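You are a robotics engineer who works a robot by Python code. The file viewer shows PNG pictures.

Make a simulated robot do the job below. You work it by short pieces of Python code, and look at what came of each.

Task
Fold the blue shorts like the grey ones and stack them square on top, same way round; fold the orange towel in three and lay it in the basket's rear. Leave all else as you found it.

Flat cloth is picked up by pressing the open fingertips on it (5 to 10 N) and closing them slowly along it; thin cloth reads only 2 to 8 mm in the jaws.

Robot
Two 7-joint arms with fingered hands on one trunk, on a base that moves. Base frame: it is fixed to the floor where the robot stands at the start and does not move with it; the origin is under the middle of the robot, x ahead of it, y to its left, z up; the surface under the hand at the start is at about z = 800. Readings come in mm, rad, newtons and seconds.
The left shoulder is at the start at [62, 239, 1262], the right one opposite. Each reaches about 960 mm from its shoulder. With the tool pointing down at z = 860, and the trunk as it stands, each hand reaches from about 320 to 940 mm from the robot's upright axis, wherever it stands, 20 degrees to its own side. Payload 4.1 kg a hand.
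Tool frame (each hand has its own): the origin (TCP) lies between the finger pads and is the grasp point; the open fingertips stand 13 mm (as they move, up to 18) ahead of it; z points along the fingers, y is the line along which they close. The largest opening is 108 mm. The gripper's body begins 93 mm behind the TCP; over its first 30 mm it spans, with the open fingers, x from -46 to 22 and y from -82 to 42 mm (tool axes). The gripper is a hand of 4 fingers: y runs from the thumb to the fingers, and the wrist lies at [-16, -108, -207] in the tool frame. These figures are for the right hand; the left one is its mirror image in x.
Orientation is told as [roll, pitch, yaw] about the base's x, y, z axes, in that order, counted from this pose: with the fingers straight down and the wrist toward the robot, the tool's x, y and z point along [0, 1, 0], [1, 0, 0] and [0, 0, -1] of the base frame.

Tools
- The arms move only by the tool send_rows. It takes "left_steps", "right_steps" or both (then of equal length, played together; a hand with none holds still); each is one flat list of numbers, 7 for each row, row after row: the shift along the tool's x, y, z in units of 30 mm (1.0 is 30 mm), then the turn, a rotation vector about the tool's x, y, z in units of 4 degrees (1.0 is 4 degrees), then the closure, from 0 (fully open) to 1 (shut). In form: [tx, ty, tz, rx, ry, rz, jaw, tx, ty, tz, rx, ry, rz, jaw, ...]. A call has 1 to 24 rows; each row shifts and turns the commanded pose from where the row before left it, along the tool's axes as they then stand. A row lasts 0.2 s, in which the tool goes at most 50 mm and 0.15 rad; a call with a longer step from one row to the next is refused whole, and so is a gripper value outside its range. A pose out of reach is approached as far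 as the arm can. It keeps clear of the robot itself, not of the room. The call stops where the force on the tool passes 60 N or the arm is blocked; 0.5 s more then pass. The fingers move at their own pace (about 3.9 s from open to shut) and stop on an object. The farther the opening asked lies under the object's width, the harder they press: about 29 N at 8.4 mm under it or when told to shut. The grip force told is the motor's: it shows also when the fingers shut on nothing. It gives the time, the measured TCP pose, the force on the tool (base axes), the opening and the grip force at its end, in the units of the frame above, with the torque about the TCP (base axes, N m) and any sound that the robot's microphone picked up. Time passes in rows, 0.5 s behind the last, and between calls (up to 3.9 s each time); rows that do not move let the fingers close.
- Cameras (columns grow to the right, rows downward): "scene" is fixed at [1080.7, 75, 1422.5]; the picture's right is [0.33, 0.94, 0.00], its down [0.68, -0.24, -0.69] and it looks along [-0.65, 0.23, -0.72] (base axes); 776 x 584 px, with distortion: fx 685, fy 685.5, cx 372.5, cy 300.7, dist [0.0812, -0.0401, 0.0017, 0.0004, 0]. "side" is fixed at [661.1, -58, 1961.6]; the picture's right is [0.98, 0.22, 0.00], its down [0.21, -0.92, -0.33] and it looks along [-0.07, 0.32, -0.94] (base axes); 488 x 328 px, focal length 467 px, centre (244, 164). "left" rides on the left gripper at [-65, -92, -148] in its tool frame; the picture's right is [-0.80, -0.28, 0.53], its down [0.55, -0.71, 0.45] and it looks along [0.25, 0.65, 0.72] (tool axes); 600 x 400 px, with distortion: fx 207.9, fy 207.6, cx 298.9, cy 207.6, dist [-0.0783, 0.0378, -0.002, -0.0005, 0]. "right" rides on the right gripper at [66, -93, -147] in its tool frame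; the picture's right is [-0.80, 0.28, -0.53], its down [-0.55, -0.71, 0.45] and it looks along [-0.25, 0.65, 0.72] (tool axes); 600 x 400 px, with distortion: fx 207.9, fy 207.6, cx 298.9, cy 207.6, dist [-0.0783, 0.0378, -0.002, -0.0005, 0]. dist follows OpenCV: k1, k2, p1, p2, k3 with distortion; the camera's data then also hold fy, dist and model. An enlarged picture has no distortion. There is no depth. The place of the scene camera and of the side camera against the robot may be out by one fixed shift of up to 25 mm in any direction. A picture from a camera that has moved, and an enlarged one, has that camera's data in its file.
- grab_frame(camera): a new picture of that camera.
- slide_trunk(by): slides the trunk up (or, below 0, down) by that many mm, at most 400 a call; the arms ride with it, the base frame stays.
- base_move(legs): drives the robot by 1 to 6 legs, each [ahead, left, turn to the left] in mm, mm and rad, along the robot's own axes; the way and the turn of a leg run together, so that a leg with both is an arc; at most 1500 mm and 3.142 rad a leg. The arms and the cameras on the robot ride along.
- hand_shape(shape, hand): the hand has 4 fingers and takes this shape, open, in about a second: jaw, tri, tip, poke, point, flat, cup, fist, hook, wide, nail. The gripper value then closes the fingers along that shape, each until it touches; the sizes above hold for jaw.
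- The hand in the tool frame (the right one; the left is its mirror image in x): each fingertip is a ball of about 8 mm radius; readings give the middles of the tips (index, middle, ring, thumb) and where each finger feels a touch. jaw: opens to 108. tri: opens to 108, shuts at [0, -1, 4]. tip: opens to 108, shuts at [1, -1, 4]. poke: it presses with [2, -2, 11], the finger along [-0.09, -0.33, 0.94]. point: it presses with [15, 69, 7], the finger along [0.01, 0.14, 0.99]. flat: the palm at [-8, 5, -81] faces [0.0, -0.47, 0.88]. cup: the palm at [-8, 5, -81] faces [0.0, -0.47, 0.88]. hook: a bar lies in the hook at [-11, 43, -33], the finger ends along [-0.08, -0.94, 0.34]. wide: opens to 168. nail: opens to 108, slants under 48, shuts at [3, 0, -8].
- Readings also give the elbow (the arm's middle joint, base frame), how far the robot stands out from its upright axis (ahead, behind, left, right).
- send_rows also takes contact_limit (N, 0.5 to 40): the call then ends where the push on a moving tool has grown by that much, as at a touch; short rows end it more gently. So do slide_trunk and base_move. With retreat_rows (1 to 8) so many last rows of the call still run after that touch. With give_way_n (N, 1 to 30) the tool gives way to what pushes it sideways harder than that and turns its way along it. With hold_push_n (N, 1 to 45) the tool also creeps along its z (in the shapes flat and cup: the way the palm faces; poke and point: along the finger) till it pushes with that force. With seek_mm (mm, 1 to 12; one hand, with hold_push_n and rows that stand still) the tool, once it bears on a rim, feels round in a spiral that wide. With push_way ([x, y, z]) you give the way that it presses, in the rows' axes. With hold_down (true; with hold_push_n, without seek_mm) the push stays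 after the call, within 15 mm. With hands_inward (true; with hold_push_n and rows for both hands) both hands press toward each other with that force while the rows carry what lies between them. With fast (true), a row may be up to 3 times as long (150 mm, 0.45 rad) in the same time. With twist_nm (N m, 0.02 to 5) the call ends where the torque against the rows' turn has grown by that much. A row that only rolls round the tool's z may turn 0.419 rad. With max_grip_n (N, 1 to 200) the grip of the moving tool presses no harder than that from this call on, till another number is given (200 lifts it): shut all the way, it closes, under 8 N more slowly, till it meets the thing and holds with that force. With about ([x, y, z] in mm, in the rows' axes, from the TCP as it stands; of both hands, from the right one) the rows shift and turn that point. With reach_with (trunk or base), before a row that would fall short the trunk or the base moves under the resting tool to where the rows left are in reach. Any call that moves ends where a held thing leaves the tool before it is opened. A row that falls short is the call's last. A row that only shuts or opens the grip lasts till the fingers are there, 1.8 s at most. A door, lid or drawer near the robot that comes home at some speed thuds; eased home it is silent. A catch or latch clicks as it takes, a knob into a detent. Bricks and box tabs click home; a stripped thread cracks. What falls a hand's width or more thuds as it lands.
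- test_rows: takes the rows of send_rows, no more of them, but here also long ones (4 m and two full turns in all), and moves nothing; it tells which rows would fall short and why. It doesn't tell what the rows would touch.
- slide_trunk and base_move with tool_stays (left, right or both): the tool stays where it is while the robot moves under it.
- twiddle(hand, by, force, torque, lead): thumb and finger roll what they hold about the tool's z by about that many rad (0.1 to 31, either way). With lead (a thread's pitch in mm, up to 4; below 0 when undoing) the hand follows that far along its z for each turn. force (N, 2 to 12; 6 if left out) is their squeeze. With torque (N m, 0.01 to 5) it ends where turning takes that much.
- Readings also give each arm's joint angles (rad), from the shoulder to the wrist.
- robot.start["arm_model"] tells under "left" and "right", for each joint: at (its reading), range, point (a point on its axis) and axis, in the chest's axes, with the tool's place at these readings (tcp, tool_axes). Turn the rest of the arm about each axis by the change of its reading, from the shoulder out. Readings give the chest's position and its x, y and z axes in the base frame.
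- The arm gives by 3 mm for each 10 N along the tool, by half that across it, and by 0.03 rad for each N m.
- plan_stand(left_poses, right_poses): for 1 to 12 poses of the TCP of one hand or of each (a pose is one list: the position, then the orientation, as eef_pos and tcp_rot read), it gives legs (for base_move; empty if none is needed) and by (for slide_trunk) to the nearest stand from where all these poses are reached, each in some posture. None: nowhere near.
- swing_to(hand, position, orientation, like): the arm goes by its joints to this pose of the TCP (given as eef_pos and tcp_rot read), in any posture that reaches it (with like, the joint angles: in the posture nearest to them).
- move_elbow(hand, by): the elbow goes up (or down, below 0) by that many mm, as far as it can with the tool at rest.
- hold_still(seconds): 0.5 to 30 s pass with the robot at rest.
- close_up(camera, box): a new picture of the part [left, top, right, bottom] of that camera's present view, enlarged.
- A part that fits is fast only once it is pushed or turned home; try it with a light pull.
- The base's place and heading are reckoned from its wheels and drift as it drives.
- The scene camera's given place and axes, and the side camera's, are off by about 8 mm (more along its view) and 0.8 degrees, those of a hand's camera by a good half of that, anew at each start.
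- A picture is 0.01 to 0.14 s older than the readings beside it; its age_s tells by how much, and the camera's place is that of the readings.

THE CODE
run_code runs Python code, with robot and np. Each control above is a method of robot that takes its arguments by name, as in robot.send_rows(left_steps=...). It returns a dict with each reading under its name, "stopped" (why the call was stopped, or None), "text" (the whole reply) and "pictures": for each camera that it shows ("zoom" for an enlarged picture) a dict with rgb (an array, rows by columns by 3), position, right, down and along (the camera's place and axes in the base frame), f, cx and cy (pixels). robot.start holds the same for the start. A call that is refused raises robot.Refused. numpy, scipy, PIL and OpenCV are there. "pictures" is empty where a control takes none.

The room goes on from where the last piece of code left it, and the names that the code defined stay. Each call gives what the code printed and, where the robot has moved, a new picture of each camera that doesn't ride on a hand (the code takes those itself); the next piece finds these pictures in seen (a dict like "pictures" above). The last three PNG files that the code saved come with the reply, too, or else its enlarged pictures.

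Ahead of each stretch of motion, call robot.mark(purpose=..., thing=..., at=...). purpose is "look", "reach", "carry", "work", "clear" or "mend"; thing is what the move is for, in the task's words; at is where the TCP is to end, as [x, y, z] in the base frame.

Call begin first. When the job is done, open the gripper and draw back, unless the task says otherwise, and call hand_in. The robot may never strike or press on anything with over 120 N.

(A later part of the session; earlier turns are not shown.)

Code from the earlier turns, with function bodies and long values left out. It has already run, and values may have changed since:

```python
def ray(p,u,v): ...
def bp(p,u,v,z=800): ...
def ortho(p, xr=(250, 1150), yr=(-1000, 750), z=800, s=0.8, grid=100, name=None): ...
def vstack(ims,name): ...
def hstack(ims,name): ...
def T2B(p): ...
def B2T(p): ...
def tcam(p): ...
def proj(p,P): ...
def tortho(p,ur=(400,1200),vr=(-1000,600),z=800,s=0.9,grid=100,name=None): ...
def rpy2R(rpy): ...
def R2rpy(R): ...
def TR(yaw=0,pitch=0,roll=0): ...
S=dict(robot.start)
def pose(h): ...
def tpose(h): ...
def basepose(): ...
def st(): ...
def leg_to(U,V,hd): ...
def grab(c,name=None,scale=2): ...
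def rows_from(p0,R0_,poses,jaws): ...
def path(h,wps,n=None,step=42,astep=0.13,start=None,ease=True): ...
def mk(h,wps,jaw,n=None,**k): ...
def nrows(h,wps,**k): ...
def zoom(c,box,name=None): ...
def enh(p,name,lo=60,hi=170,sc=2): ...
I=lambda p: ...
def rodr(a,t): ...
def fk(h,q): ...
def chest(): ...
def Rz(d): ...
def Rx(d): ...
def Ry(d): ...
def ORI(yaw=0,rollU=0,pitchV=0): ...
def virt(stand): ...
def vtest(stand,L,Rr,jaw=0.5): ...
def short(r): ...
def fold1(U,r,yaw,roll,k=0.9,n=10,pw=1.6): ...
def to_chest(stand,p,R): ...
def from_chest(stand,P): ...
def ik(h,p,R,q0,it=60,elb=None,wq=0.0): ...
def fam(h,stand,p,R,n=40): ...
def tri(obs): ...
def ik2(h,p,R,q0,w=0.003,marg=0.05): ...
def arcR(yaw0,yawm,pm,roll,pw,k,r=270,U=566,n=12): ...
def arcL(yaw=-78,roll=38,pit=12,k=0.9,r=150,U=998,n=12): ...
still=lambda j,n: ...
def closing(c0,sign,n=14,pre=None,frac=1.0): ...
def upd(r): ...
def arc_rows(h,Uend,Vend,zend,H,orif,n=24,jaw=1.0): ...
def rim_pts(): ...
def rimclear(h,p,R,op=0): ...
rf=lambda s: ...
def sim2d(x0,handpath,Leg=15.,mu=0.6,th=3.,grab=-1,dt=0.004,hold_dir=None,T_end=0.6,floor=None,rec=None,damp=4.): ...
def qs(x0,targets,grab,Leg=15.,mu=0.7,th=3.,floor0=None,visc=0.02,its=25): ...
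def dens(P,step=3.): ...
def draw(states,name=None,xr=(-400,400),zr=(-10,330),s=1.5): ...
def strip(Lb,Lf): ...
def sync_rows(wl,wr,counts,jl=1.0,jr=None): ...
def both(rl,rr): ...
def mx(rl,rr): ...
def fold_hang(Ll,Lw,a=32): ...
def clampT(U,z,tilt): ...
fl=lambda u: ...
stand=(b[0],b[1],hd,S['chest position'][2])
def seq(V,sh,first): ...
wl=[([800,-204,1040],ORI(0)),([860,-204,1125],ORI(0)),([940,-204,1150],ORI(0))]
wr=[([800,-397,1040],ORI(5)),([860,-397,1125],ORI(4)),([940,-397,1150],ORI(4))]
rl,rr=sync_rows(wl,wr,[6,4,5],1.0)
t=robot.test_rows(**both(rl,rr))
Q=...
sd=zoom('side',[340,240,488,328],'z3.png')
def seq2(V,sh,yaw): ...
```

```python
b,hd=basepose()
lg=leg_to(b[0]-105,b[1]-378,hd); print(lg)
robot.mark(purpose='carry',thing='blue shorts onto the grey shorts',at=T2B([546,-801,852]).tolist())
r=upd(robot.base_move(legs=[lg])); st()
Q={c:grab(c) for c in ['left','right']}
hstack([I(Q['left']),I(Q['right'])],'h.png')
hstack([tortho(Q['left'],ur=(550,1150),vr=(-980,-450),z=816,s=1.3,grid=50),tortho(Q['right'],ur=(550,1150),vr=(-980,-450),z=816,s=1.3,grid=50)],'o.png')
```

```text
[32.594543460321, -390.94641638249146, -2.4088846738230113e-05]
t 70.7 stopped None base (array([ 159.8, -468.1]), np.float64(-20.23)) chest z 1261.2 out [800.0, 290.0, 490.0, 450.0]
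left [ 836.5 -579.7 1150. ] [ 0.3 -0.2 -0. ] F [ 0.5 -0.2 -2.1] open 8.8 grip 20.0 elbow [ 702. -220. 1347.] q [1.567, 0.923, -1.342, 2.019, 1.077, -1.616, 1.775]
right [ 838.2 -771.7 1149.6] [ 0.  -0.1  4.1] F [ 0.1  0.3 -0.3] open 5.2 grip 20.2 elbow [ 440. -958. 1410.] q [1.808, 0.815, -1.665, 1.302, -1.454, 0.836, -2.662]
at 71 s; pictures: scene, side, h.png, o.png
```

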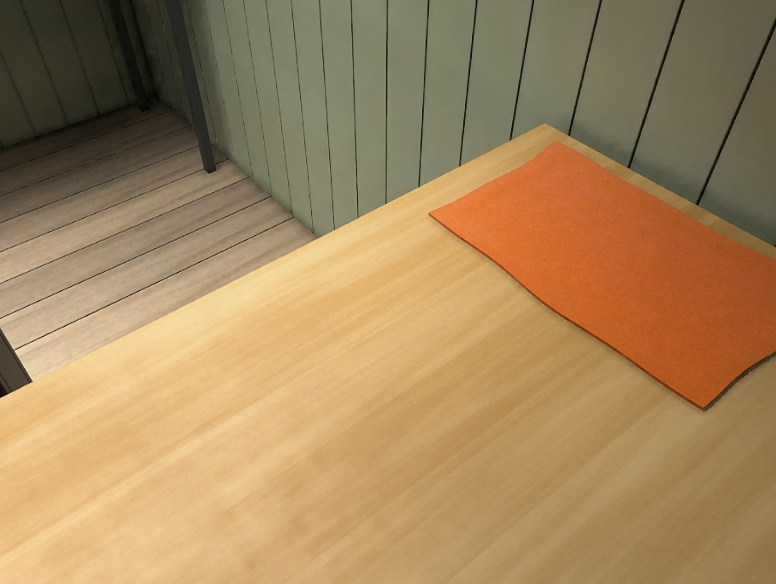

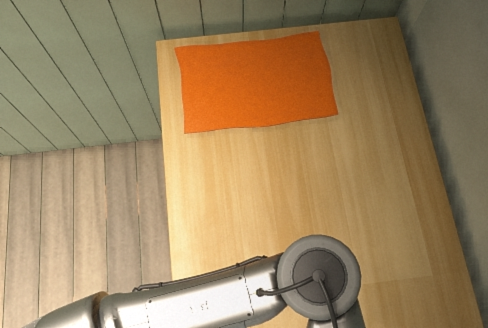

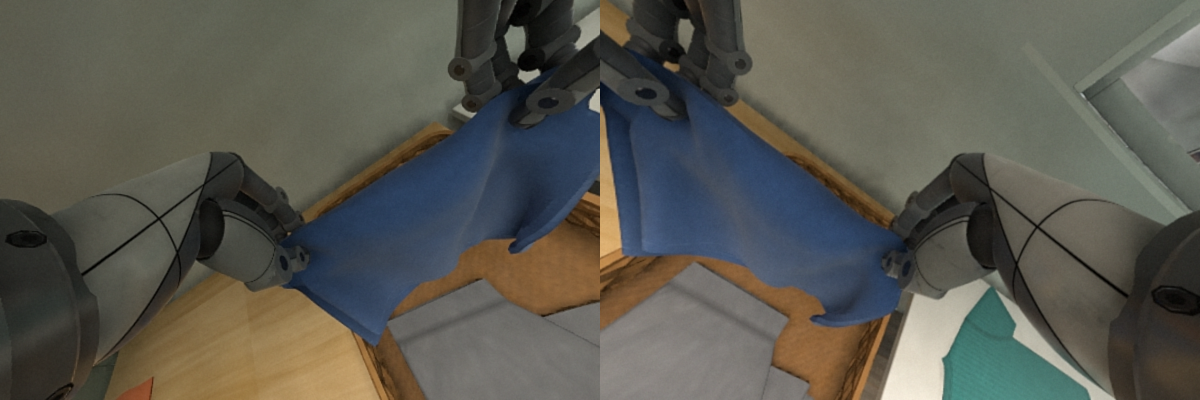

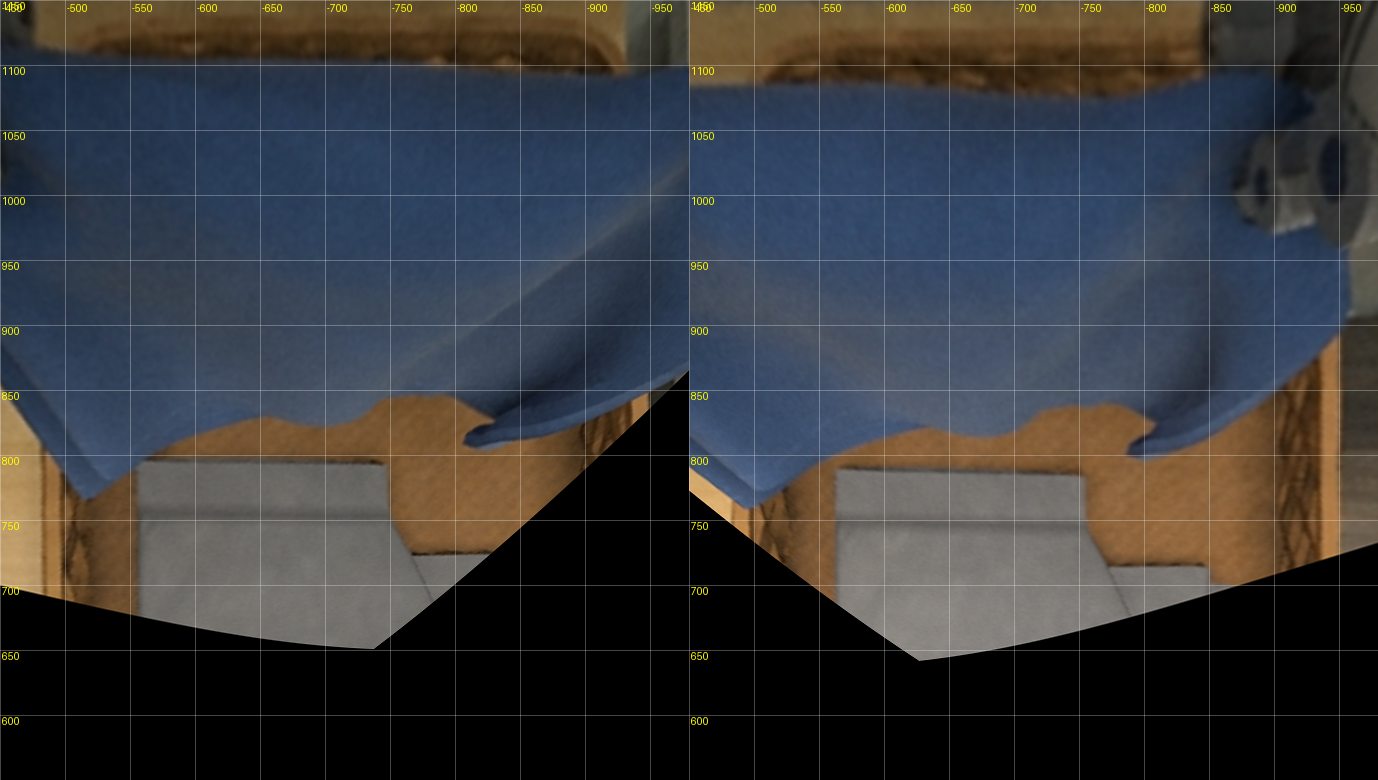

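```python
for z in (900,1000,1100): print(z,[B2T(bp(sd,u,v,z)).round()[:2] for u,v in [(345,152),(388,327)]])
wl=[([905,-604,1095],ORI(0,0,15))]
wr=[([905,-799,1095],ORI(20,-10,15))]
rl,rr=sync_rows(wl,wr,[7],1.0); t=robot.test_rows(**both(rl,rr)); print(mx(rl,rr),short(t))
if 'every row' in t['text']:
    r=upd(robot.send_rows(**both(rl,rr))); st()
    Q={c:grab(c) for c in ['left','right']}
    hstack([I(Q['left']),I(Q['right'])],'h.png')
    a=zoom('left',[290,180,600,400],'z1.png'); b=zoom('right',[0,170,330,400],'z2.png')
```

```text
900 [array([1062., -211.]), array([1061., -323.])]
1000 [array([1019., -216.]), array([1018., -318.])]
1100 [array([ 976., -222.]), array([ 975., -313.])]
[(13, np.float64(2.1)), (13, np.float64(3.3))] every row is in reach
t 74.8 stopped None base (array([ 159.9, -468. ]), np.float64(-20.23)) chest z 1260.8 out [860.0, 290.0, 470.0, 440.0]
left [ 904.2 -603.9 1095.4] [  0.  -15.2  -0. ] F [-0.5  1.7 -2.6] open 6.0 grip 19.8 elbow [ 710. -246. 1300.] q [1.478, 0.822, -1.497, 1.88, 0.661, -1.524, 1.841]
right [ 904.1 -800.2 1094.8] [-14.5 -10.7  20. ] F [ 0.1 -1.1 -0.4] open 5.1 grip 19.8 elbow [ 461. -955. 1362.] q [1.688, 0.747, -1.67, 1.19, -1.644, 0.553, -2.932]
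at 76 s; pictures: scene, side, h.png, z1.png, z2.png
```

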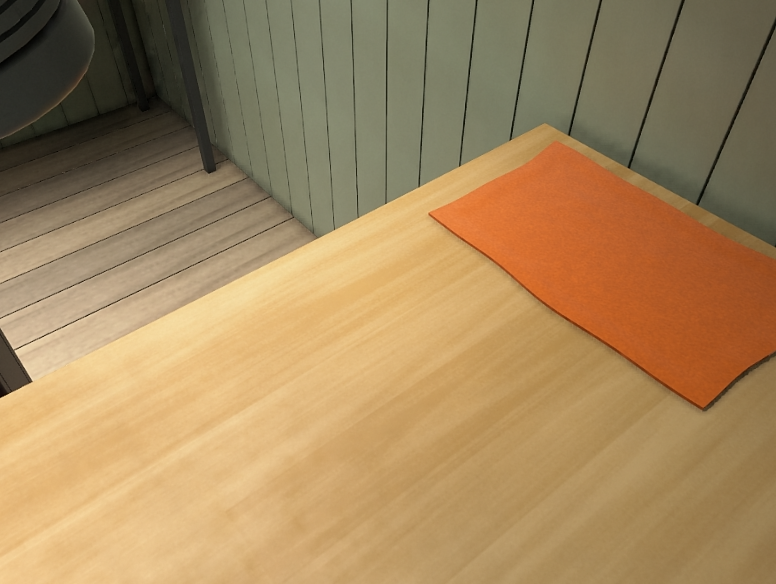

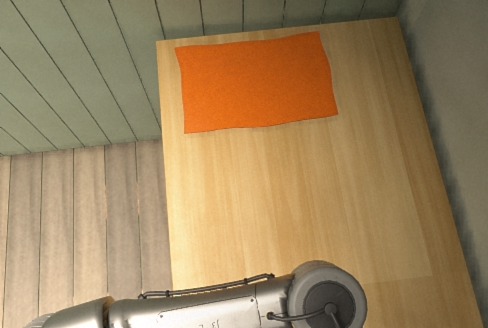

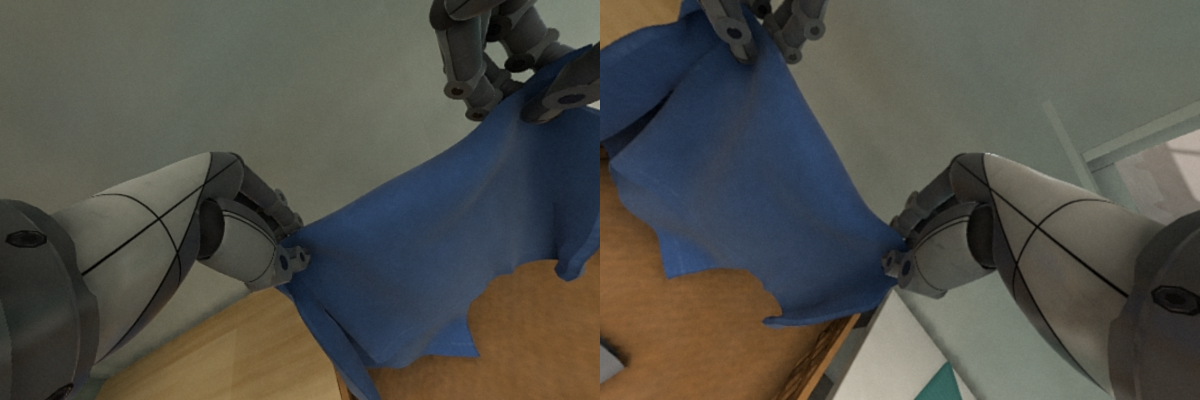

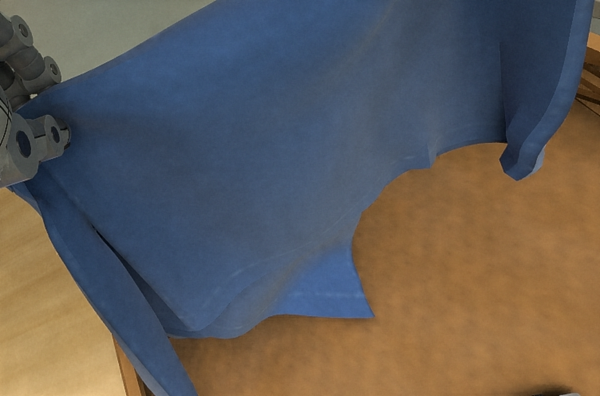

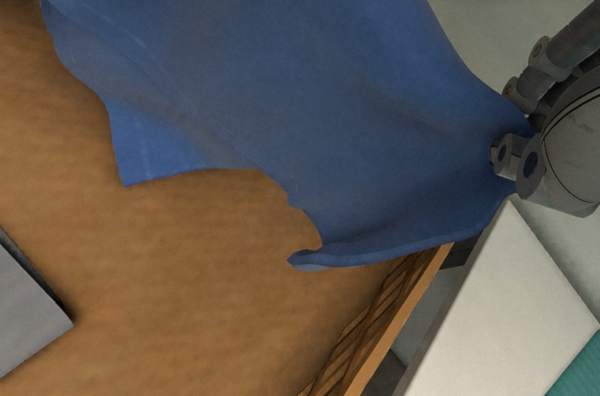

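```python
a=zoom('left',[260,230,440,400]); b=zoom('right',[0,0,200,290]); c=zoom('right',[0,0,170,120])
enh(a,'z1.png',0,170); enh(b,'z2.png',0,170); enh(c,'z3.png',0,150)
print(S['left_fingertips'],S['right_fingertips'])
print(tri([(Q['left'],479,357),(Q['right'],67,277)]),tri([(Q['left'],378,364),(Q['right'],10,163)]),tri([(Q['left'],565,280),(Q['right'],163,321)]))
```

```text
[[-7.3, 11.8, 4.8], [10.0, 11.0, 4.2], [26.8, 5.7, 1.4], [-1.9, -6.1, 0.5]] [[8.0, 11.5, 3.6], [-10.3, 12.1, 4.9], [-26.0, 3.9, 0.8], [1.9, -5.5, 1.2]]
(array([ 851.8, -685.9,  774.7]), [2.2, 2.2]) (array([ 857. , -574.5,  890.2]), [1.7, 1.7]) (array([ 874.9, -808.9,  856.8]), [4.2, 4.2])
at 78 s; pictures: z1.png, z2.png, z3.png
```

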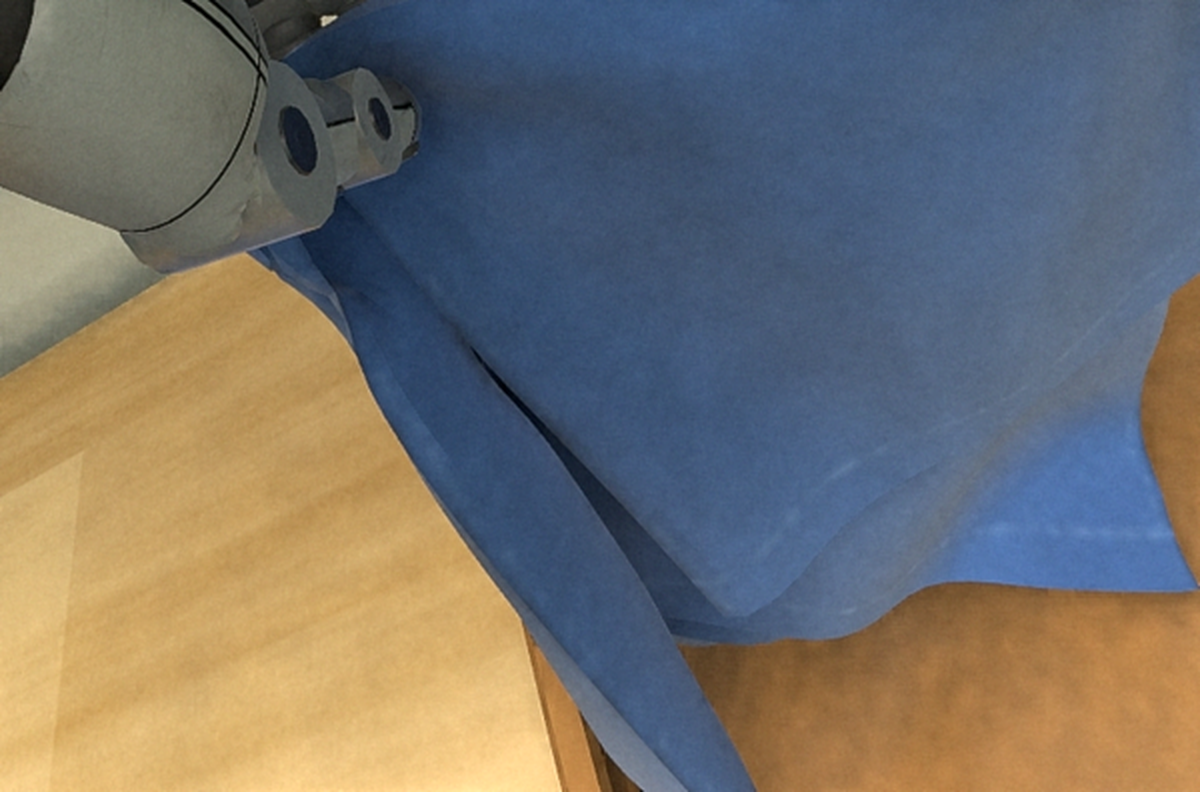

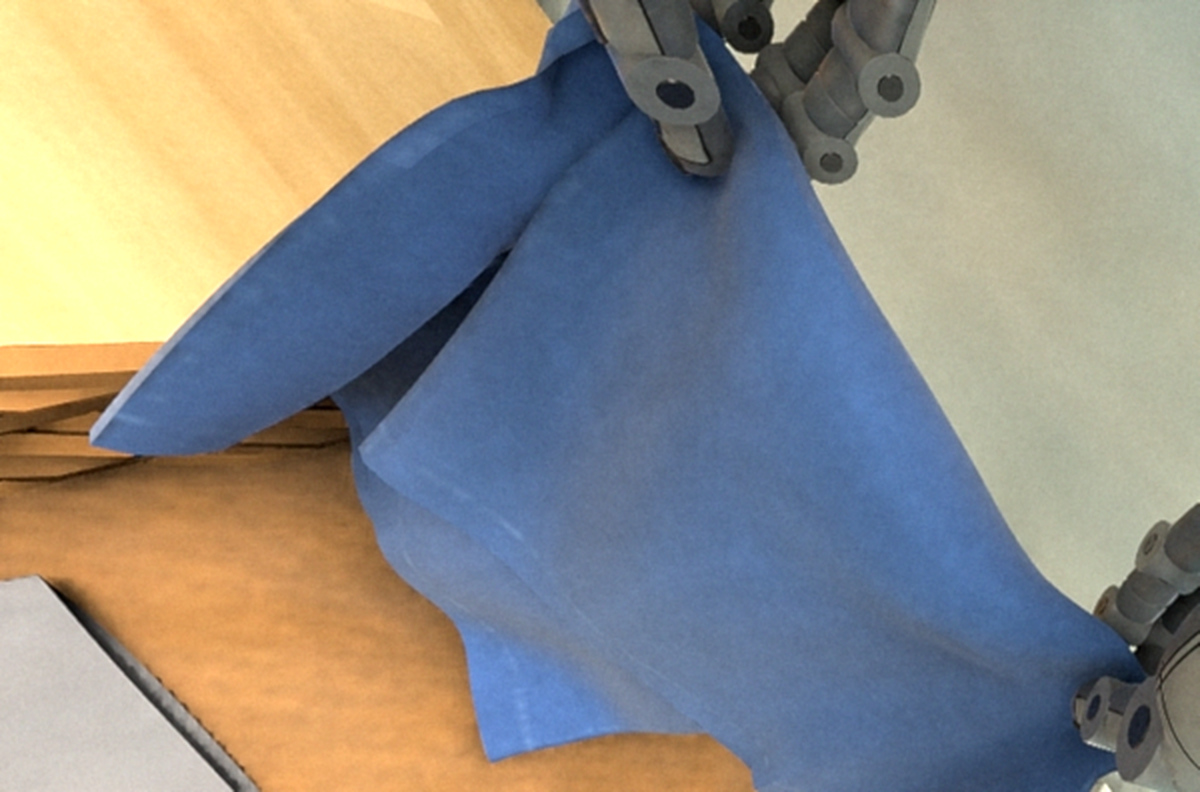

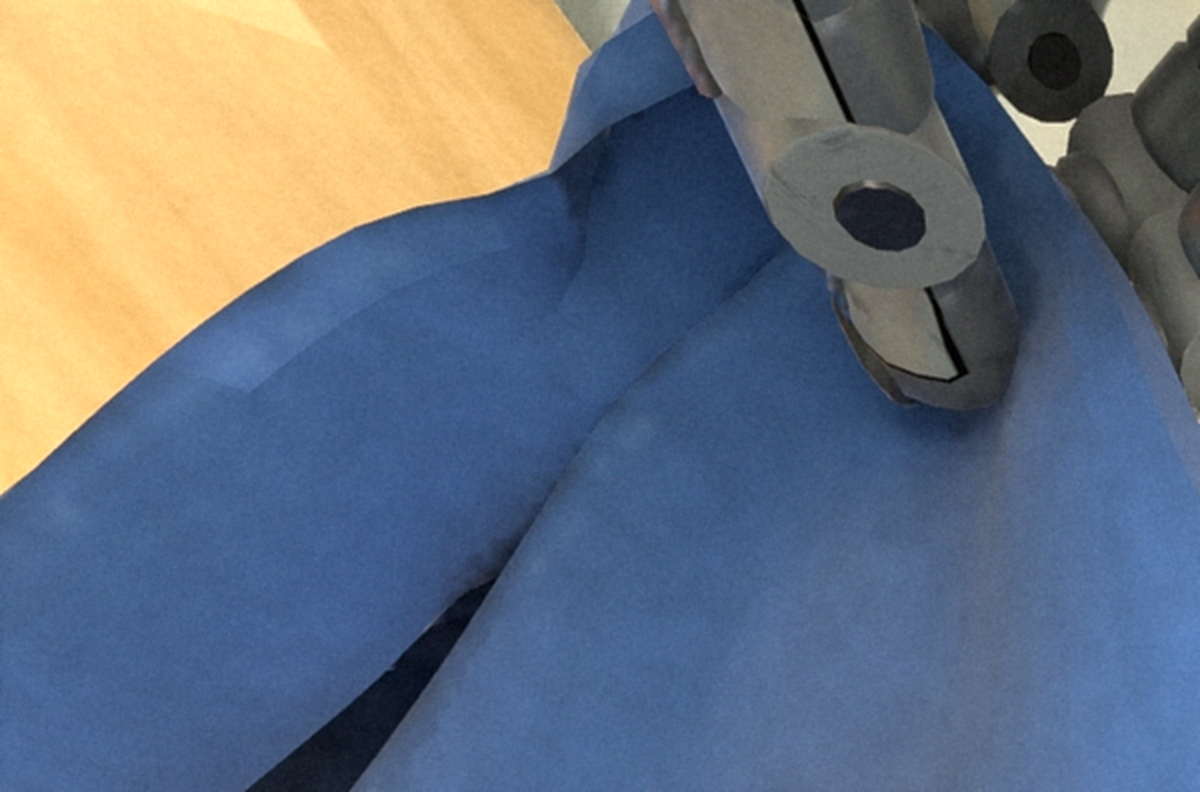

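```python
b,hd=basepose(); stand=(b[0],b[1],hd,S['chest position'][2])
PATH=[(900,-350,1180,5),(890,-275,1112,5),(865,-215,1058,8),(790,-160,988,12),(705,-115,920,15),(660,-70,872,15),(650,50,852,15),(645,50,900,5)]
def seq3(dv,sh,yaw):
    W=[([900,-604+dv,1255],ORI(yaw,0,5))]
    for U,V,z,t in PATH: W.append(([U-sh[0],V+dv-sh[1],z],ORI(yaw,0,t)))
    return W
for sh in [(0,240),(0,300),(-20,350)]:
    print(sh,short(vtest(stand,seq3(0,sh,0),seq3(-194,sh,4))))
```

```text
(0, 240) every row is in reach
(0, 300) left hand would fall short: row 9 (row 9: joint 3, 4 at its end (1 is at the shoulder); short by 8.0 mm and 0.035 rad; another posture of the arm reaches the last pose; )
(-20, 350) right hand would fall short: row 2, 3 (row 2: joint 7 at its end (1 is at the shoulder); short by 81.0 mm and 0.0 rad; another posture of the arm reaches the last pose; )
at 78 s; pictures: scene, side
```

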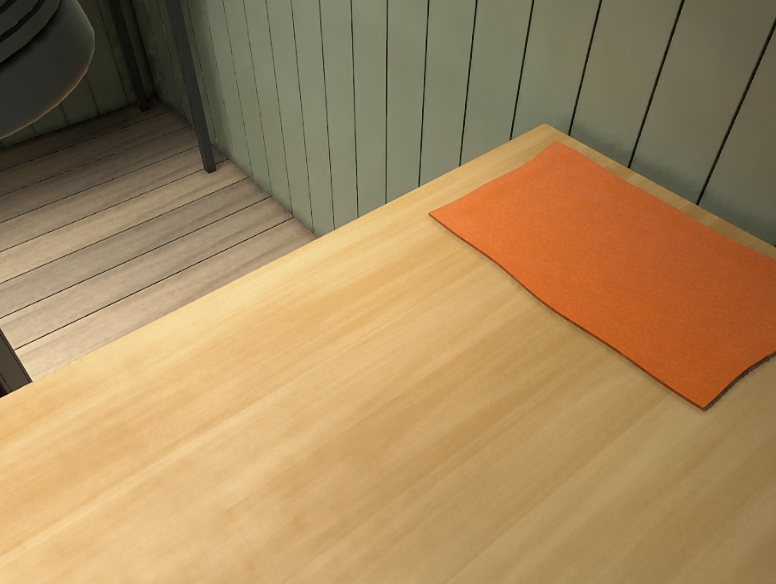

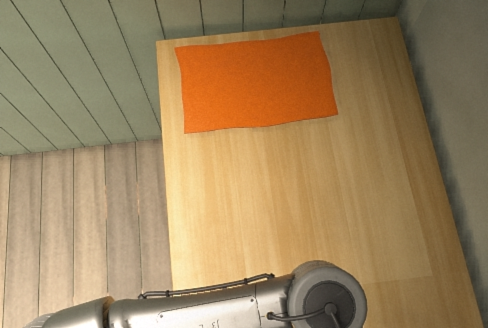

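```python
rl,rr=sync_rows([([880,-604,1255],ORI(0,0,5))],[([880,-798,1255],ORI(4,0,5))],[8],1.0); t=robot.test_rows(**both(rl,rr)); print(mx(rl,rr),short(t))
if 'every row' in t['text']:
    robot.mark(purpose='mend',thing='blue shorts: lower half slipped out',at=T2B([650,-144,852]).tolist())
    r=upd(robot.send_rows(**both(rl,rr))); st()
    Q={c:grab(c) for c in ['left','right']}
    hstack([I(Q['left']),I(Q['right'])],'h.png')
```

```text
[(20, np.float64(1.3)), (20, np.float64(2.6))] every row is in reach
t 80.4 stopped None base (array([ 159.9, -468. ]), np.float64(-20.23)) chest z 1261.4 out [840.0, 290.0, 450.0, 430.0]
left [ 880.6 -604.  1255.1] [ 0.1 -5.  -0. ] F [-0.2  0.1 -3. ] open 3.9 grip 19.7 elbow [ 695. -252. 1395.] q [1.719, 0.873, -1.3, 1.801, 1.131, -1.637, 1.613]
right [ 879.5 -797.2 1255.6] [-0.3 -5.   4.1] F [ 0.3 -0.6  0.1] open 5.1 grip 20.0 elbow [ 441. -944. 1433.] q [1.871, 0.798, -1.583, 1.075, -1.335, 0.92, -2.878]
at 81 s; pictures: scene, side, h.png
```

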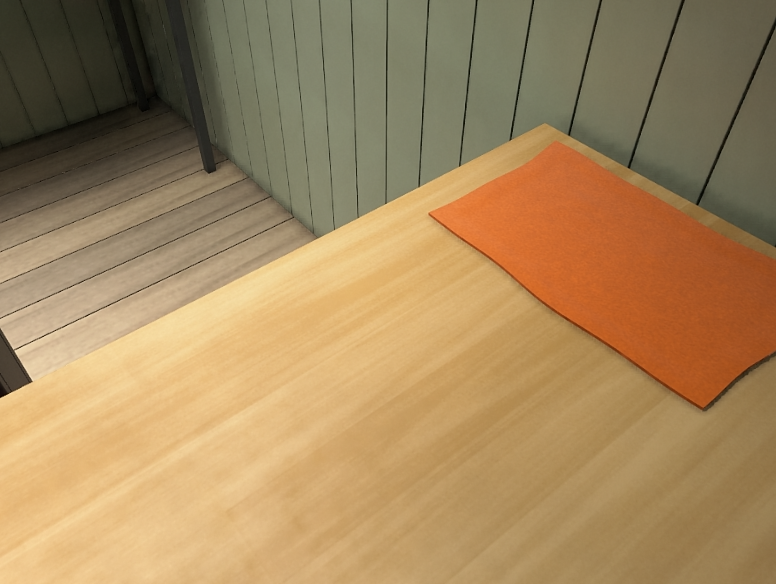

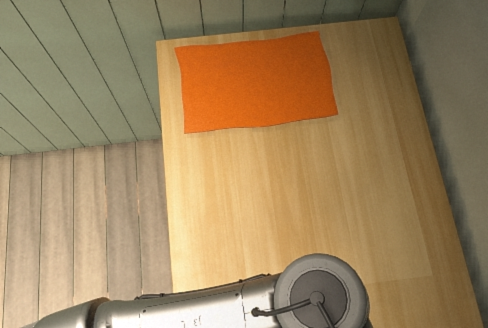

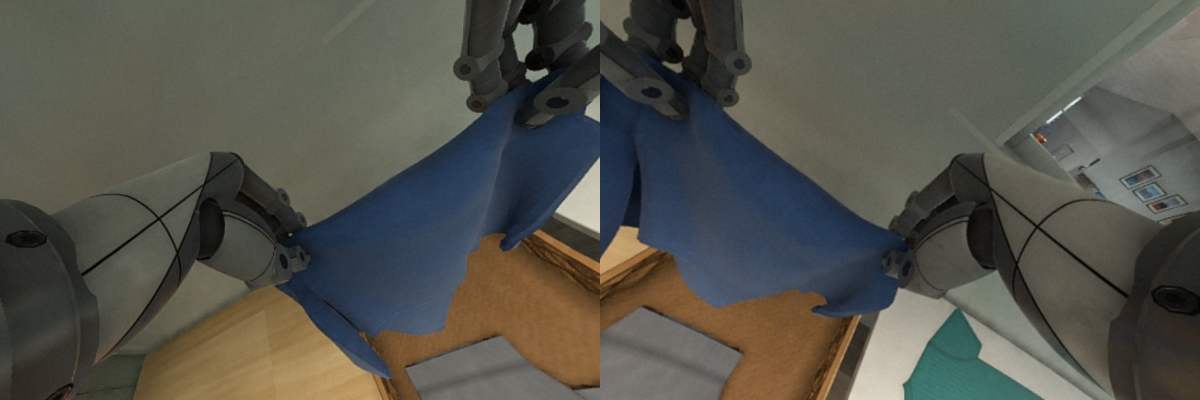

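```python
print(tri([(Q['left'],443,332),(Q['right'],118,307)]))
b,hd=basepose()
r=upd(robot.base_move(legs=[leg_to(b[0],b[1]+248,hd)])); st()
Q={c:grab(c) for c in ['left','right']}
hstack([I(Q['left']),I(Q['right'])],'h.png')
```

```text
(array([ 823.7, -663.9,  867.2]), [1.5, 1.5])
t 87.1 stopped None base (array([ 157.7, -210.9]), np.float64(-19.54)) chest z 1261.4 out [840.0, 290.0, 450.0, 430.0]
left [ 880.7 -343.9 1254.8] [ 0.1 -5.   0.5] F [ 0.5  0.7 -1.7] open 3.9 grip 20.1 elbow [ 691.    7. 1395.] q [1.719, 0.873, -1.3, 1.801, 1.129, -1.637, 1.613]
right [ 881.4 -536.6 1255. ] [-0.4 -5.   4.6] F [-0.   0.5 -0.8] open 5.1 grip 20.1 elbow [ 445. -687. 1433.] q [1.871, 0.798, -1.583, 1.075, -1.337, 0.92, -2.876]
at 87 s; pictures: scene, side, h.png
```

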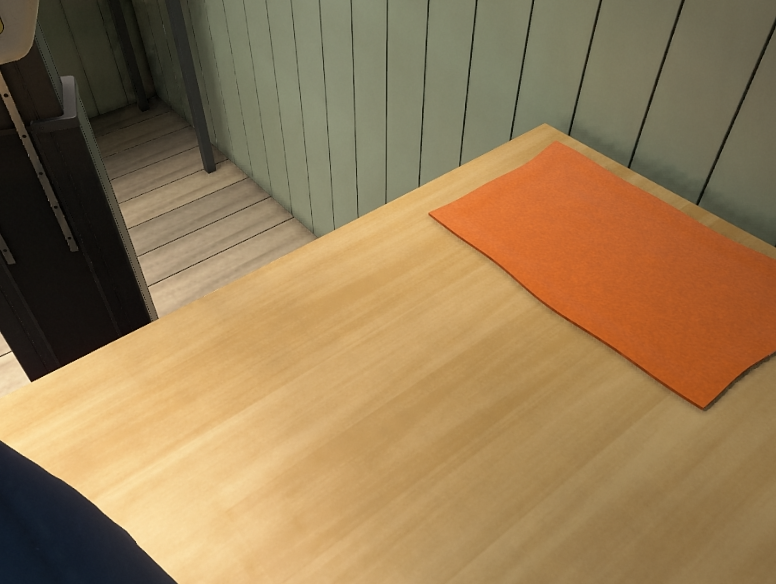

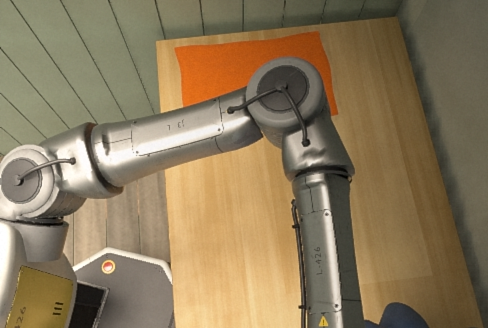

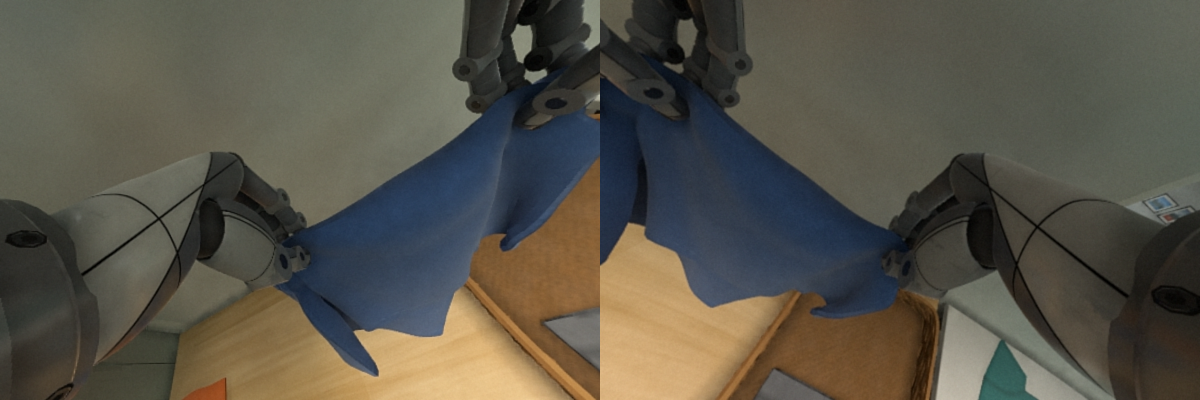

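```python
PATH=[(895,-325,1190,5),(890,-262,1112,5),(865,-205,1058,8),(790,-150,988,12),(715,-105,925,15)]
wl=[([U,V,z],ORI(0,0,t)) for U,V,z,t in PATH]; wr=[([U,V-193,z],ORI(4,0,t)) for U,V,z,t in PATH]
rl,rr=sync_rows(wl,wr,[4,5,4,5,5],1.0); t=robot.test_rows(**both(rl,rr)); print(mx(rl,rr),short(t))
if 'every row' in t['text']:
    r=upd(robot.send_rows(**both(rl,rr))); st()
    Q={c:grab(c) for c in ['left','right']}
    hstack([I(Q['left']),I(Q['right'])],'h.png')
    sd=zoom('side',[220,190,460,328],'z1.png')
```

```text
[(24, np.float64(0.8)), (24, np.float64(0.8))] every row is in reach
t 96.9 stopped None base (array([ 157.8, -211. ]), np.float64(-19.54)) chest z 1261.4 out [600.0, 290.0, 640.0, 310.0]
left [ 715.3 -104.6  924.3] [ -0.1 -15.   -0.2] F [-0.1 -0.6 -2. ] open 3.9 grip 19.7 elbow [ 605.  229. 1203.] q [0.869, 1.267, -1.721, 2.485, -0.093, -1.592, 2.107]
right [ 714.3 -296.9  924.9] [ -0.9 -14.9   4. ] F [ 0.4 -1.1  1.4] open 5.1 grip 20.2 elbow [ 533. -582. 1309.] q [1.66, 0.365, -1.773, 1.878, -2.639, 1.166, -1.25]
at 97 s; pictures: scene, side, h.png, z1.png
```

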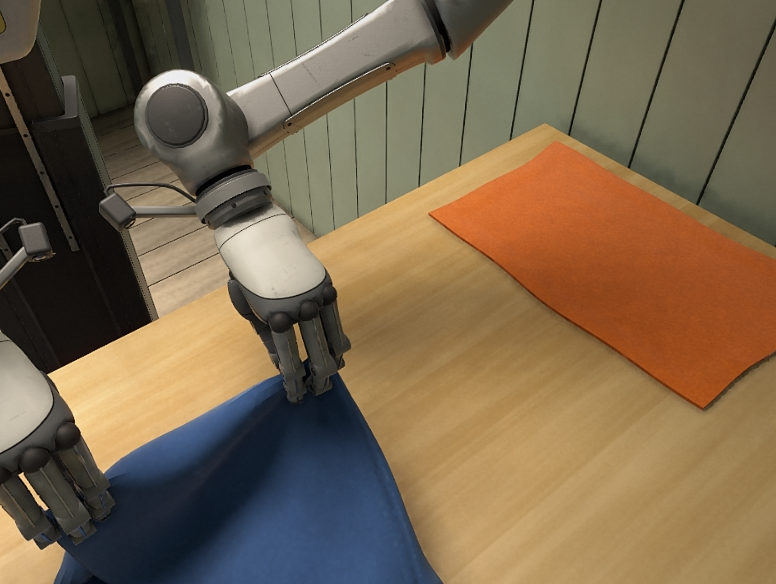

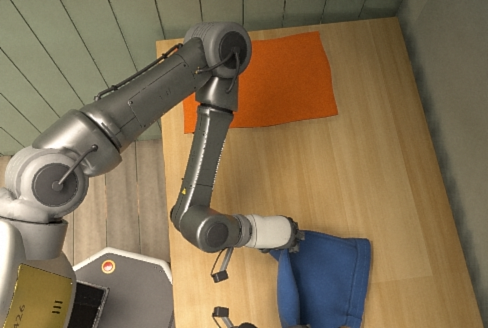

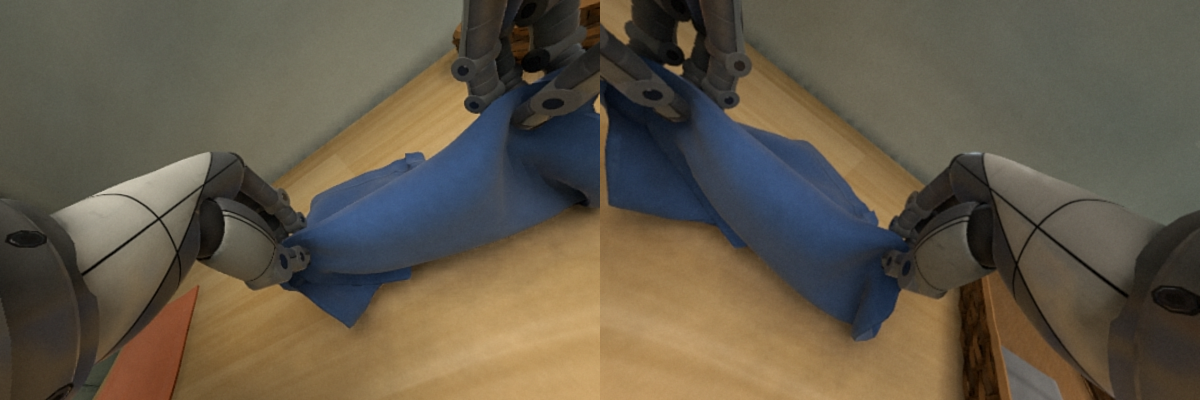

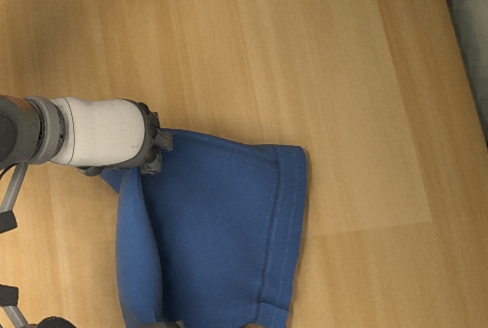

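```python
sd=zoom('side',[310,230,400,328]); enh(sd,'z1.png',0,190)
a=zoom('left',[290,130,450,240]); b=zoom('right',[130,110,300,250]); hstack([I(a),I(b)],'z2.png')
a=zoom('left',[270,190,600,340]); b=zoom('right',[0,130,320,360]); hstack([I(a),I(b)],'z3.png')
```

```text
at 97 s; pictures: z1.png, z2.png, z3.png
```

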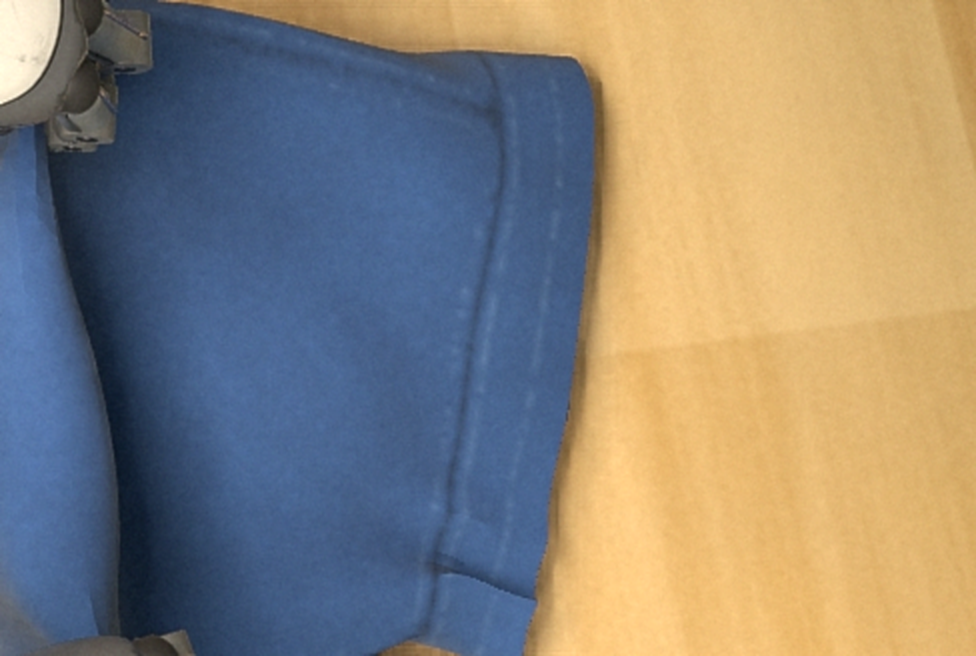

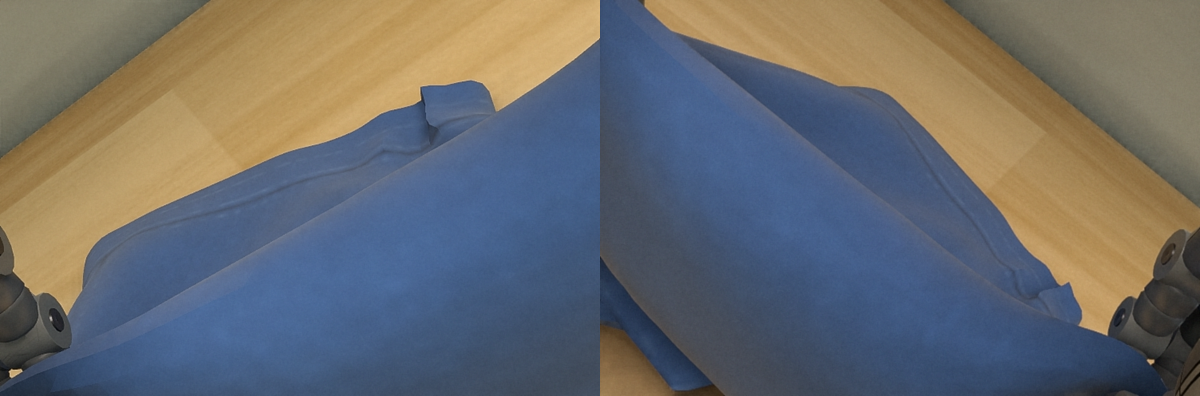

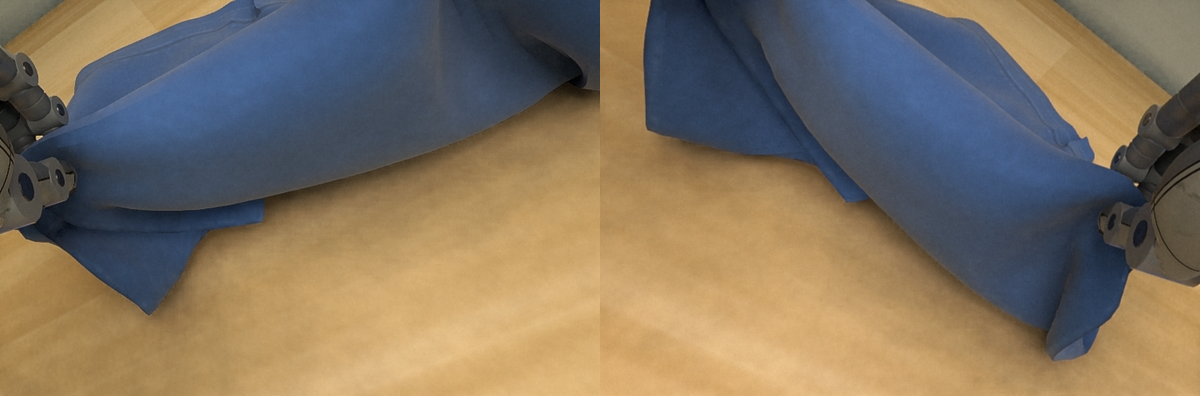

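```python
PATH=[(715,-20,915,15),(705,50,900,15),(670,70,868,15),(645,72,845,15)]
wl=[([U,V,z],ORI(0,0,t)) for U,V,z,t in PATH]; wr=[([U,V-193,z],ORI(4,0,t)) for U,V,z,t in PATH]
rl,rr=sync_rows(wl,wr,[5,4,3,3],1.0); t=robot.test_rows(**both(rl,rr)); print(mx(rl,rr),short(t))
if 'every row' in t['text']:
    r=upd(robot.send_rows(**both(rl,rr))); st()
    Q={c:grab(c) for c in ['left','right']}
    hstack([I(Q['left']),I(Q['right'])],'h.png')
    sd=zoom('side',[200,140,440,328],'z1.png')
```

```text
[(21, np.float64(0.0)), (21, np.float64(0.0))] every row is in reach
t 100.4 stopped None base (array([ 157.8, -211. ]), np.float64(-19.54)) chest z 1260.8 out [510.0, 290.0, 700.0, 320.0]
left [643.7  71.5 845.5] [ -0.2 -15.1   0.2] F [ 0.4  0.5 -1. ] open 3.9 grip 20.4 elbow [ 494.  323. 1255.] q [0.475, 1.602, -1.833, 2.316, -0.654, -1.227, 2.412]
right [ 644.7 -120.8  845.1] [ -1.1 -15.    4.3] F [ 0.2 -0.9  0.1] open 5.1 grip 19.7 elbow [ 527. -456. 1145.] q [1.319, -0.065, -1.604, 1.653, -2.843, 1.489, -1.408]
at 100 s; pictures: scene, side, h.png, z1.png
```

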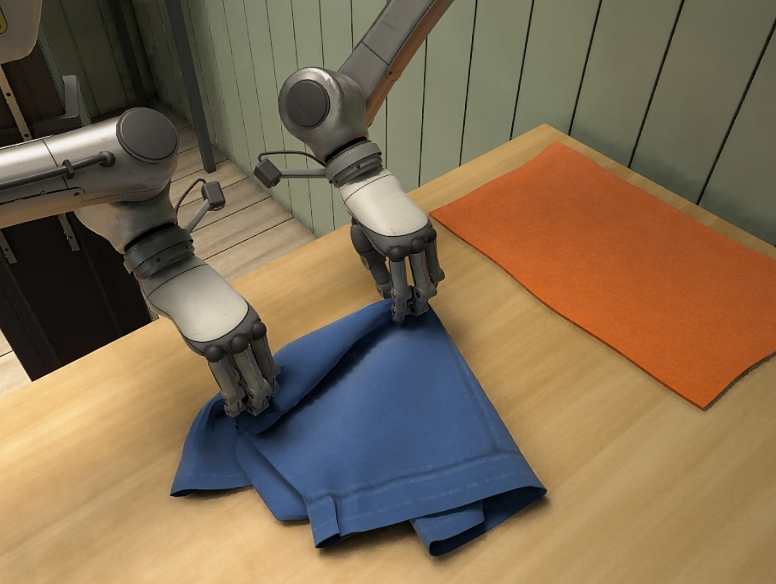

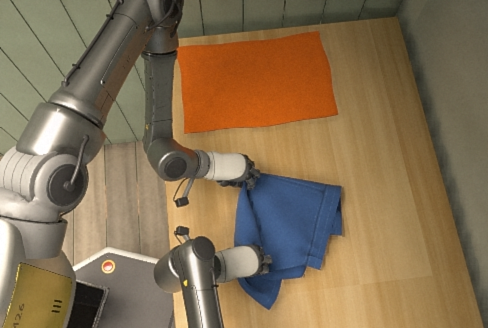

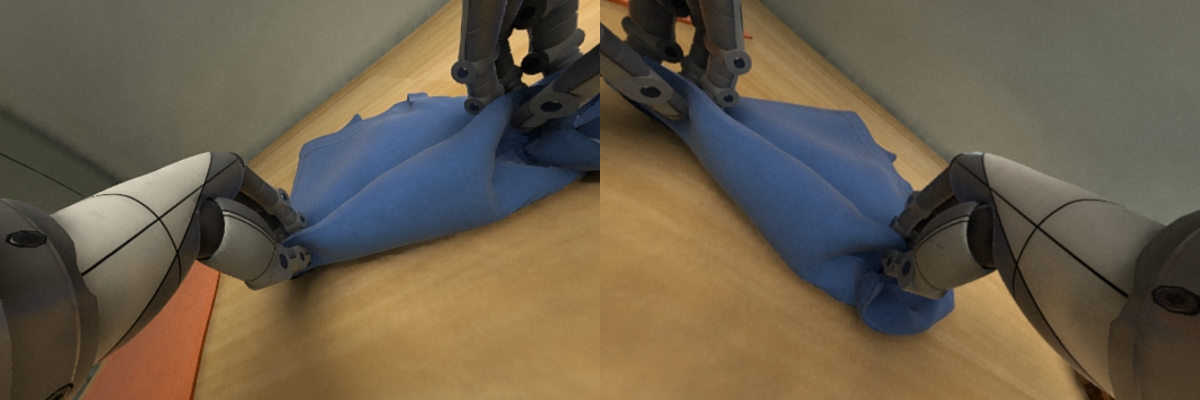

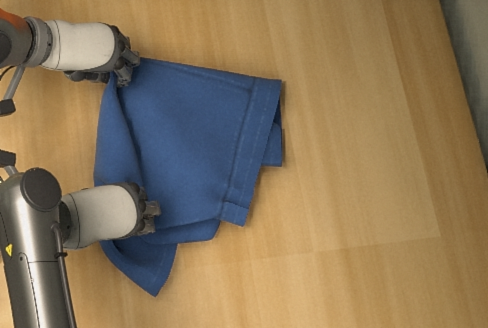

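```python
a=zoom('scene',[290,430,560,584],'z1.png'); b=zoom('scene',[150,370,380,560],'z2.png')
sd=zoom('side',[220,160,370,320])
hstack([tortho(sd,ur=(550,1000),vr=(-300,200),z=808,s=1.5,grid=50),tortho(seen['scene'],ur=(550,1000),vr=(-300,200),z=808,s=1.5,grid=50)],'o.png')
```

```text
at 100 s; pictures: z1.png, z2.png, o.png
```

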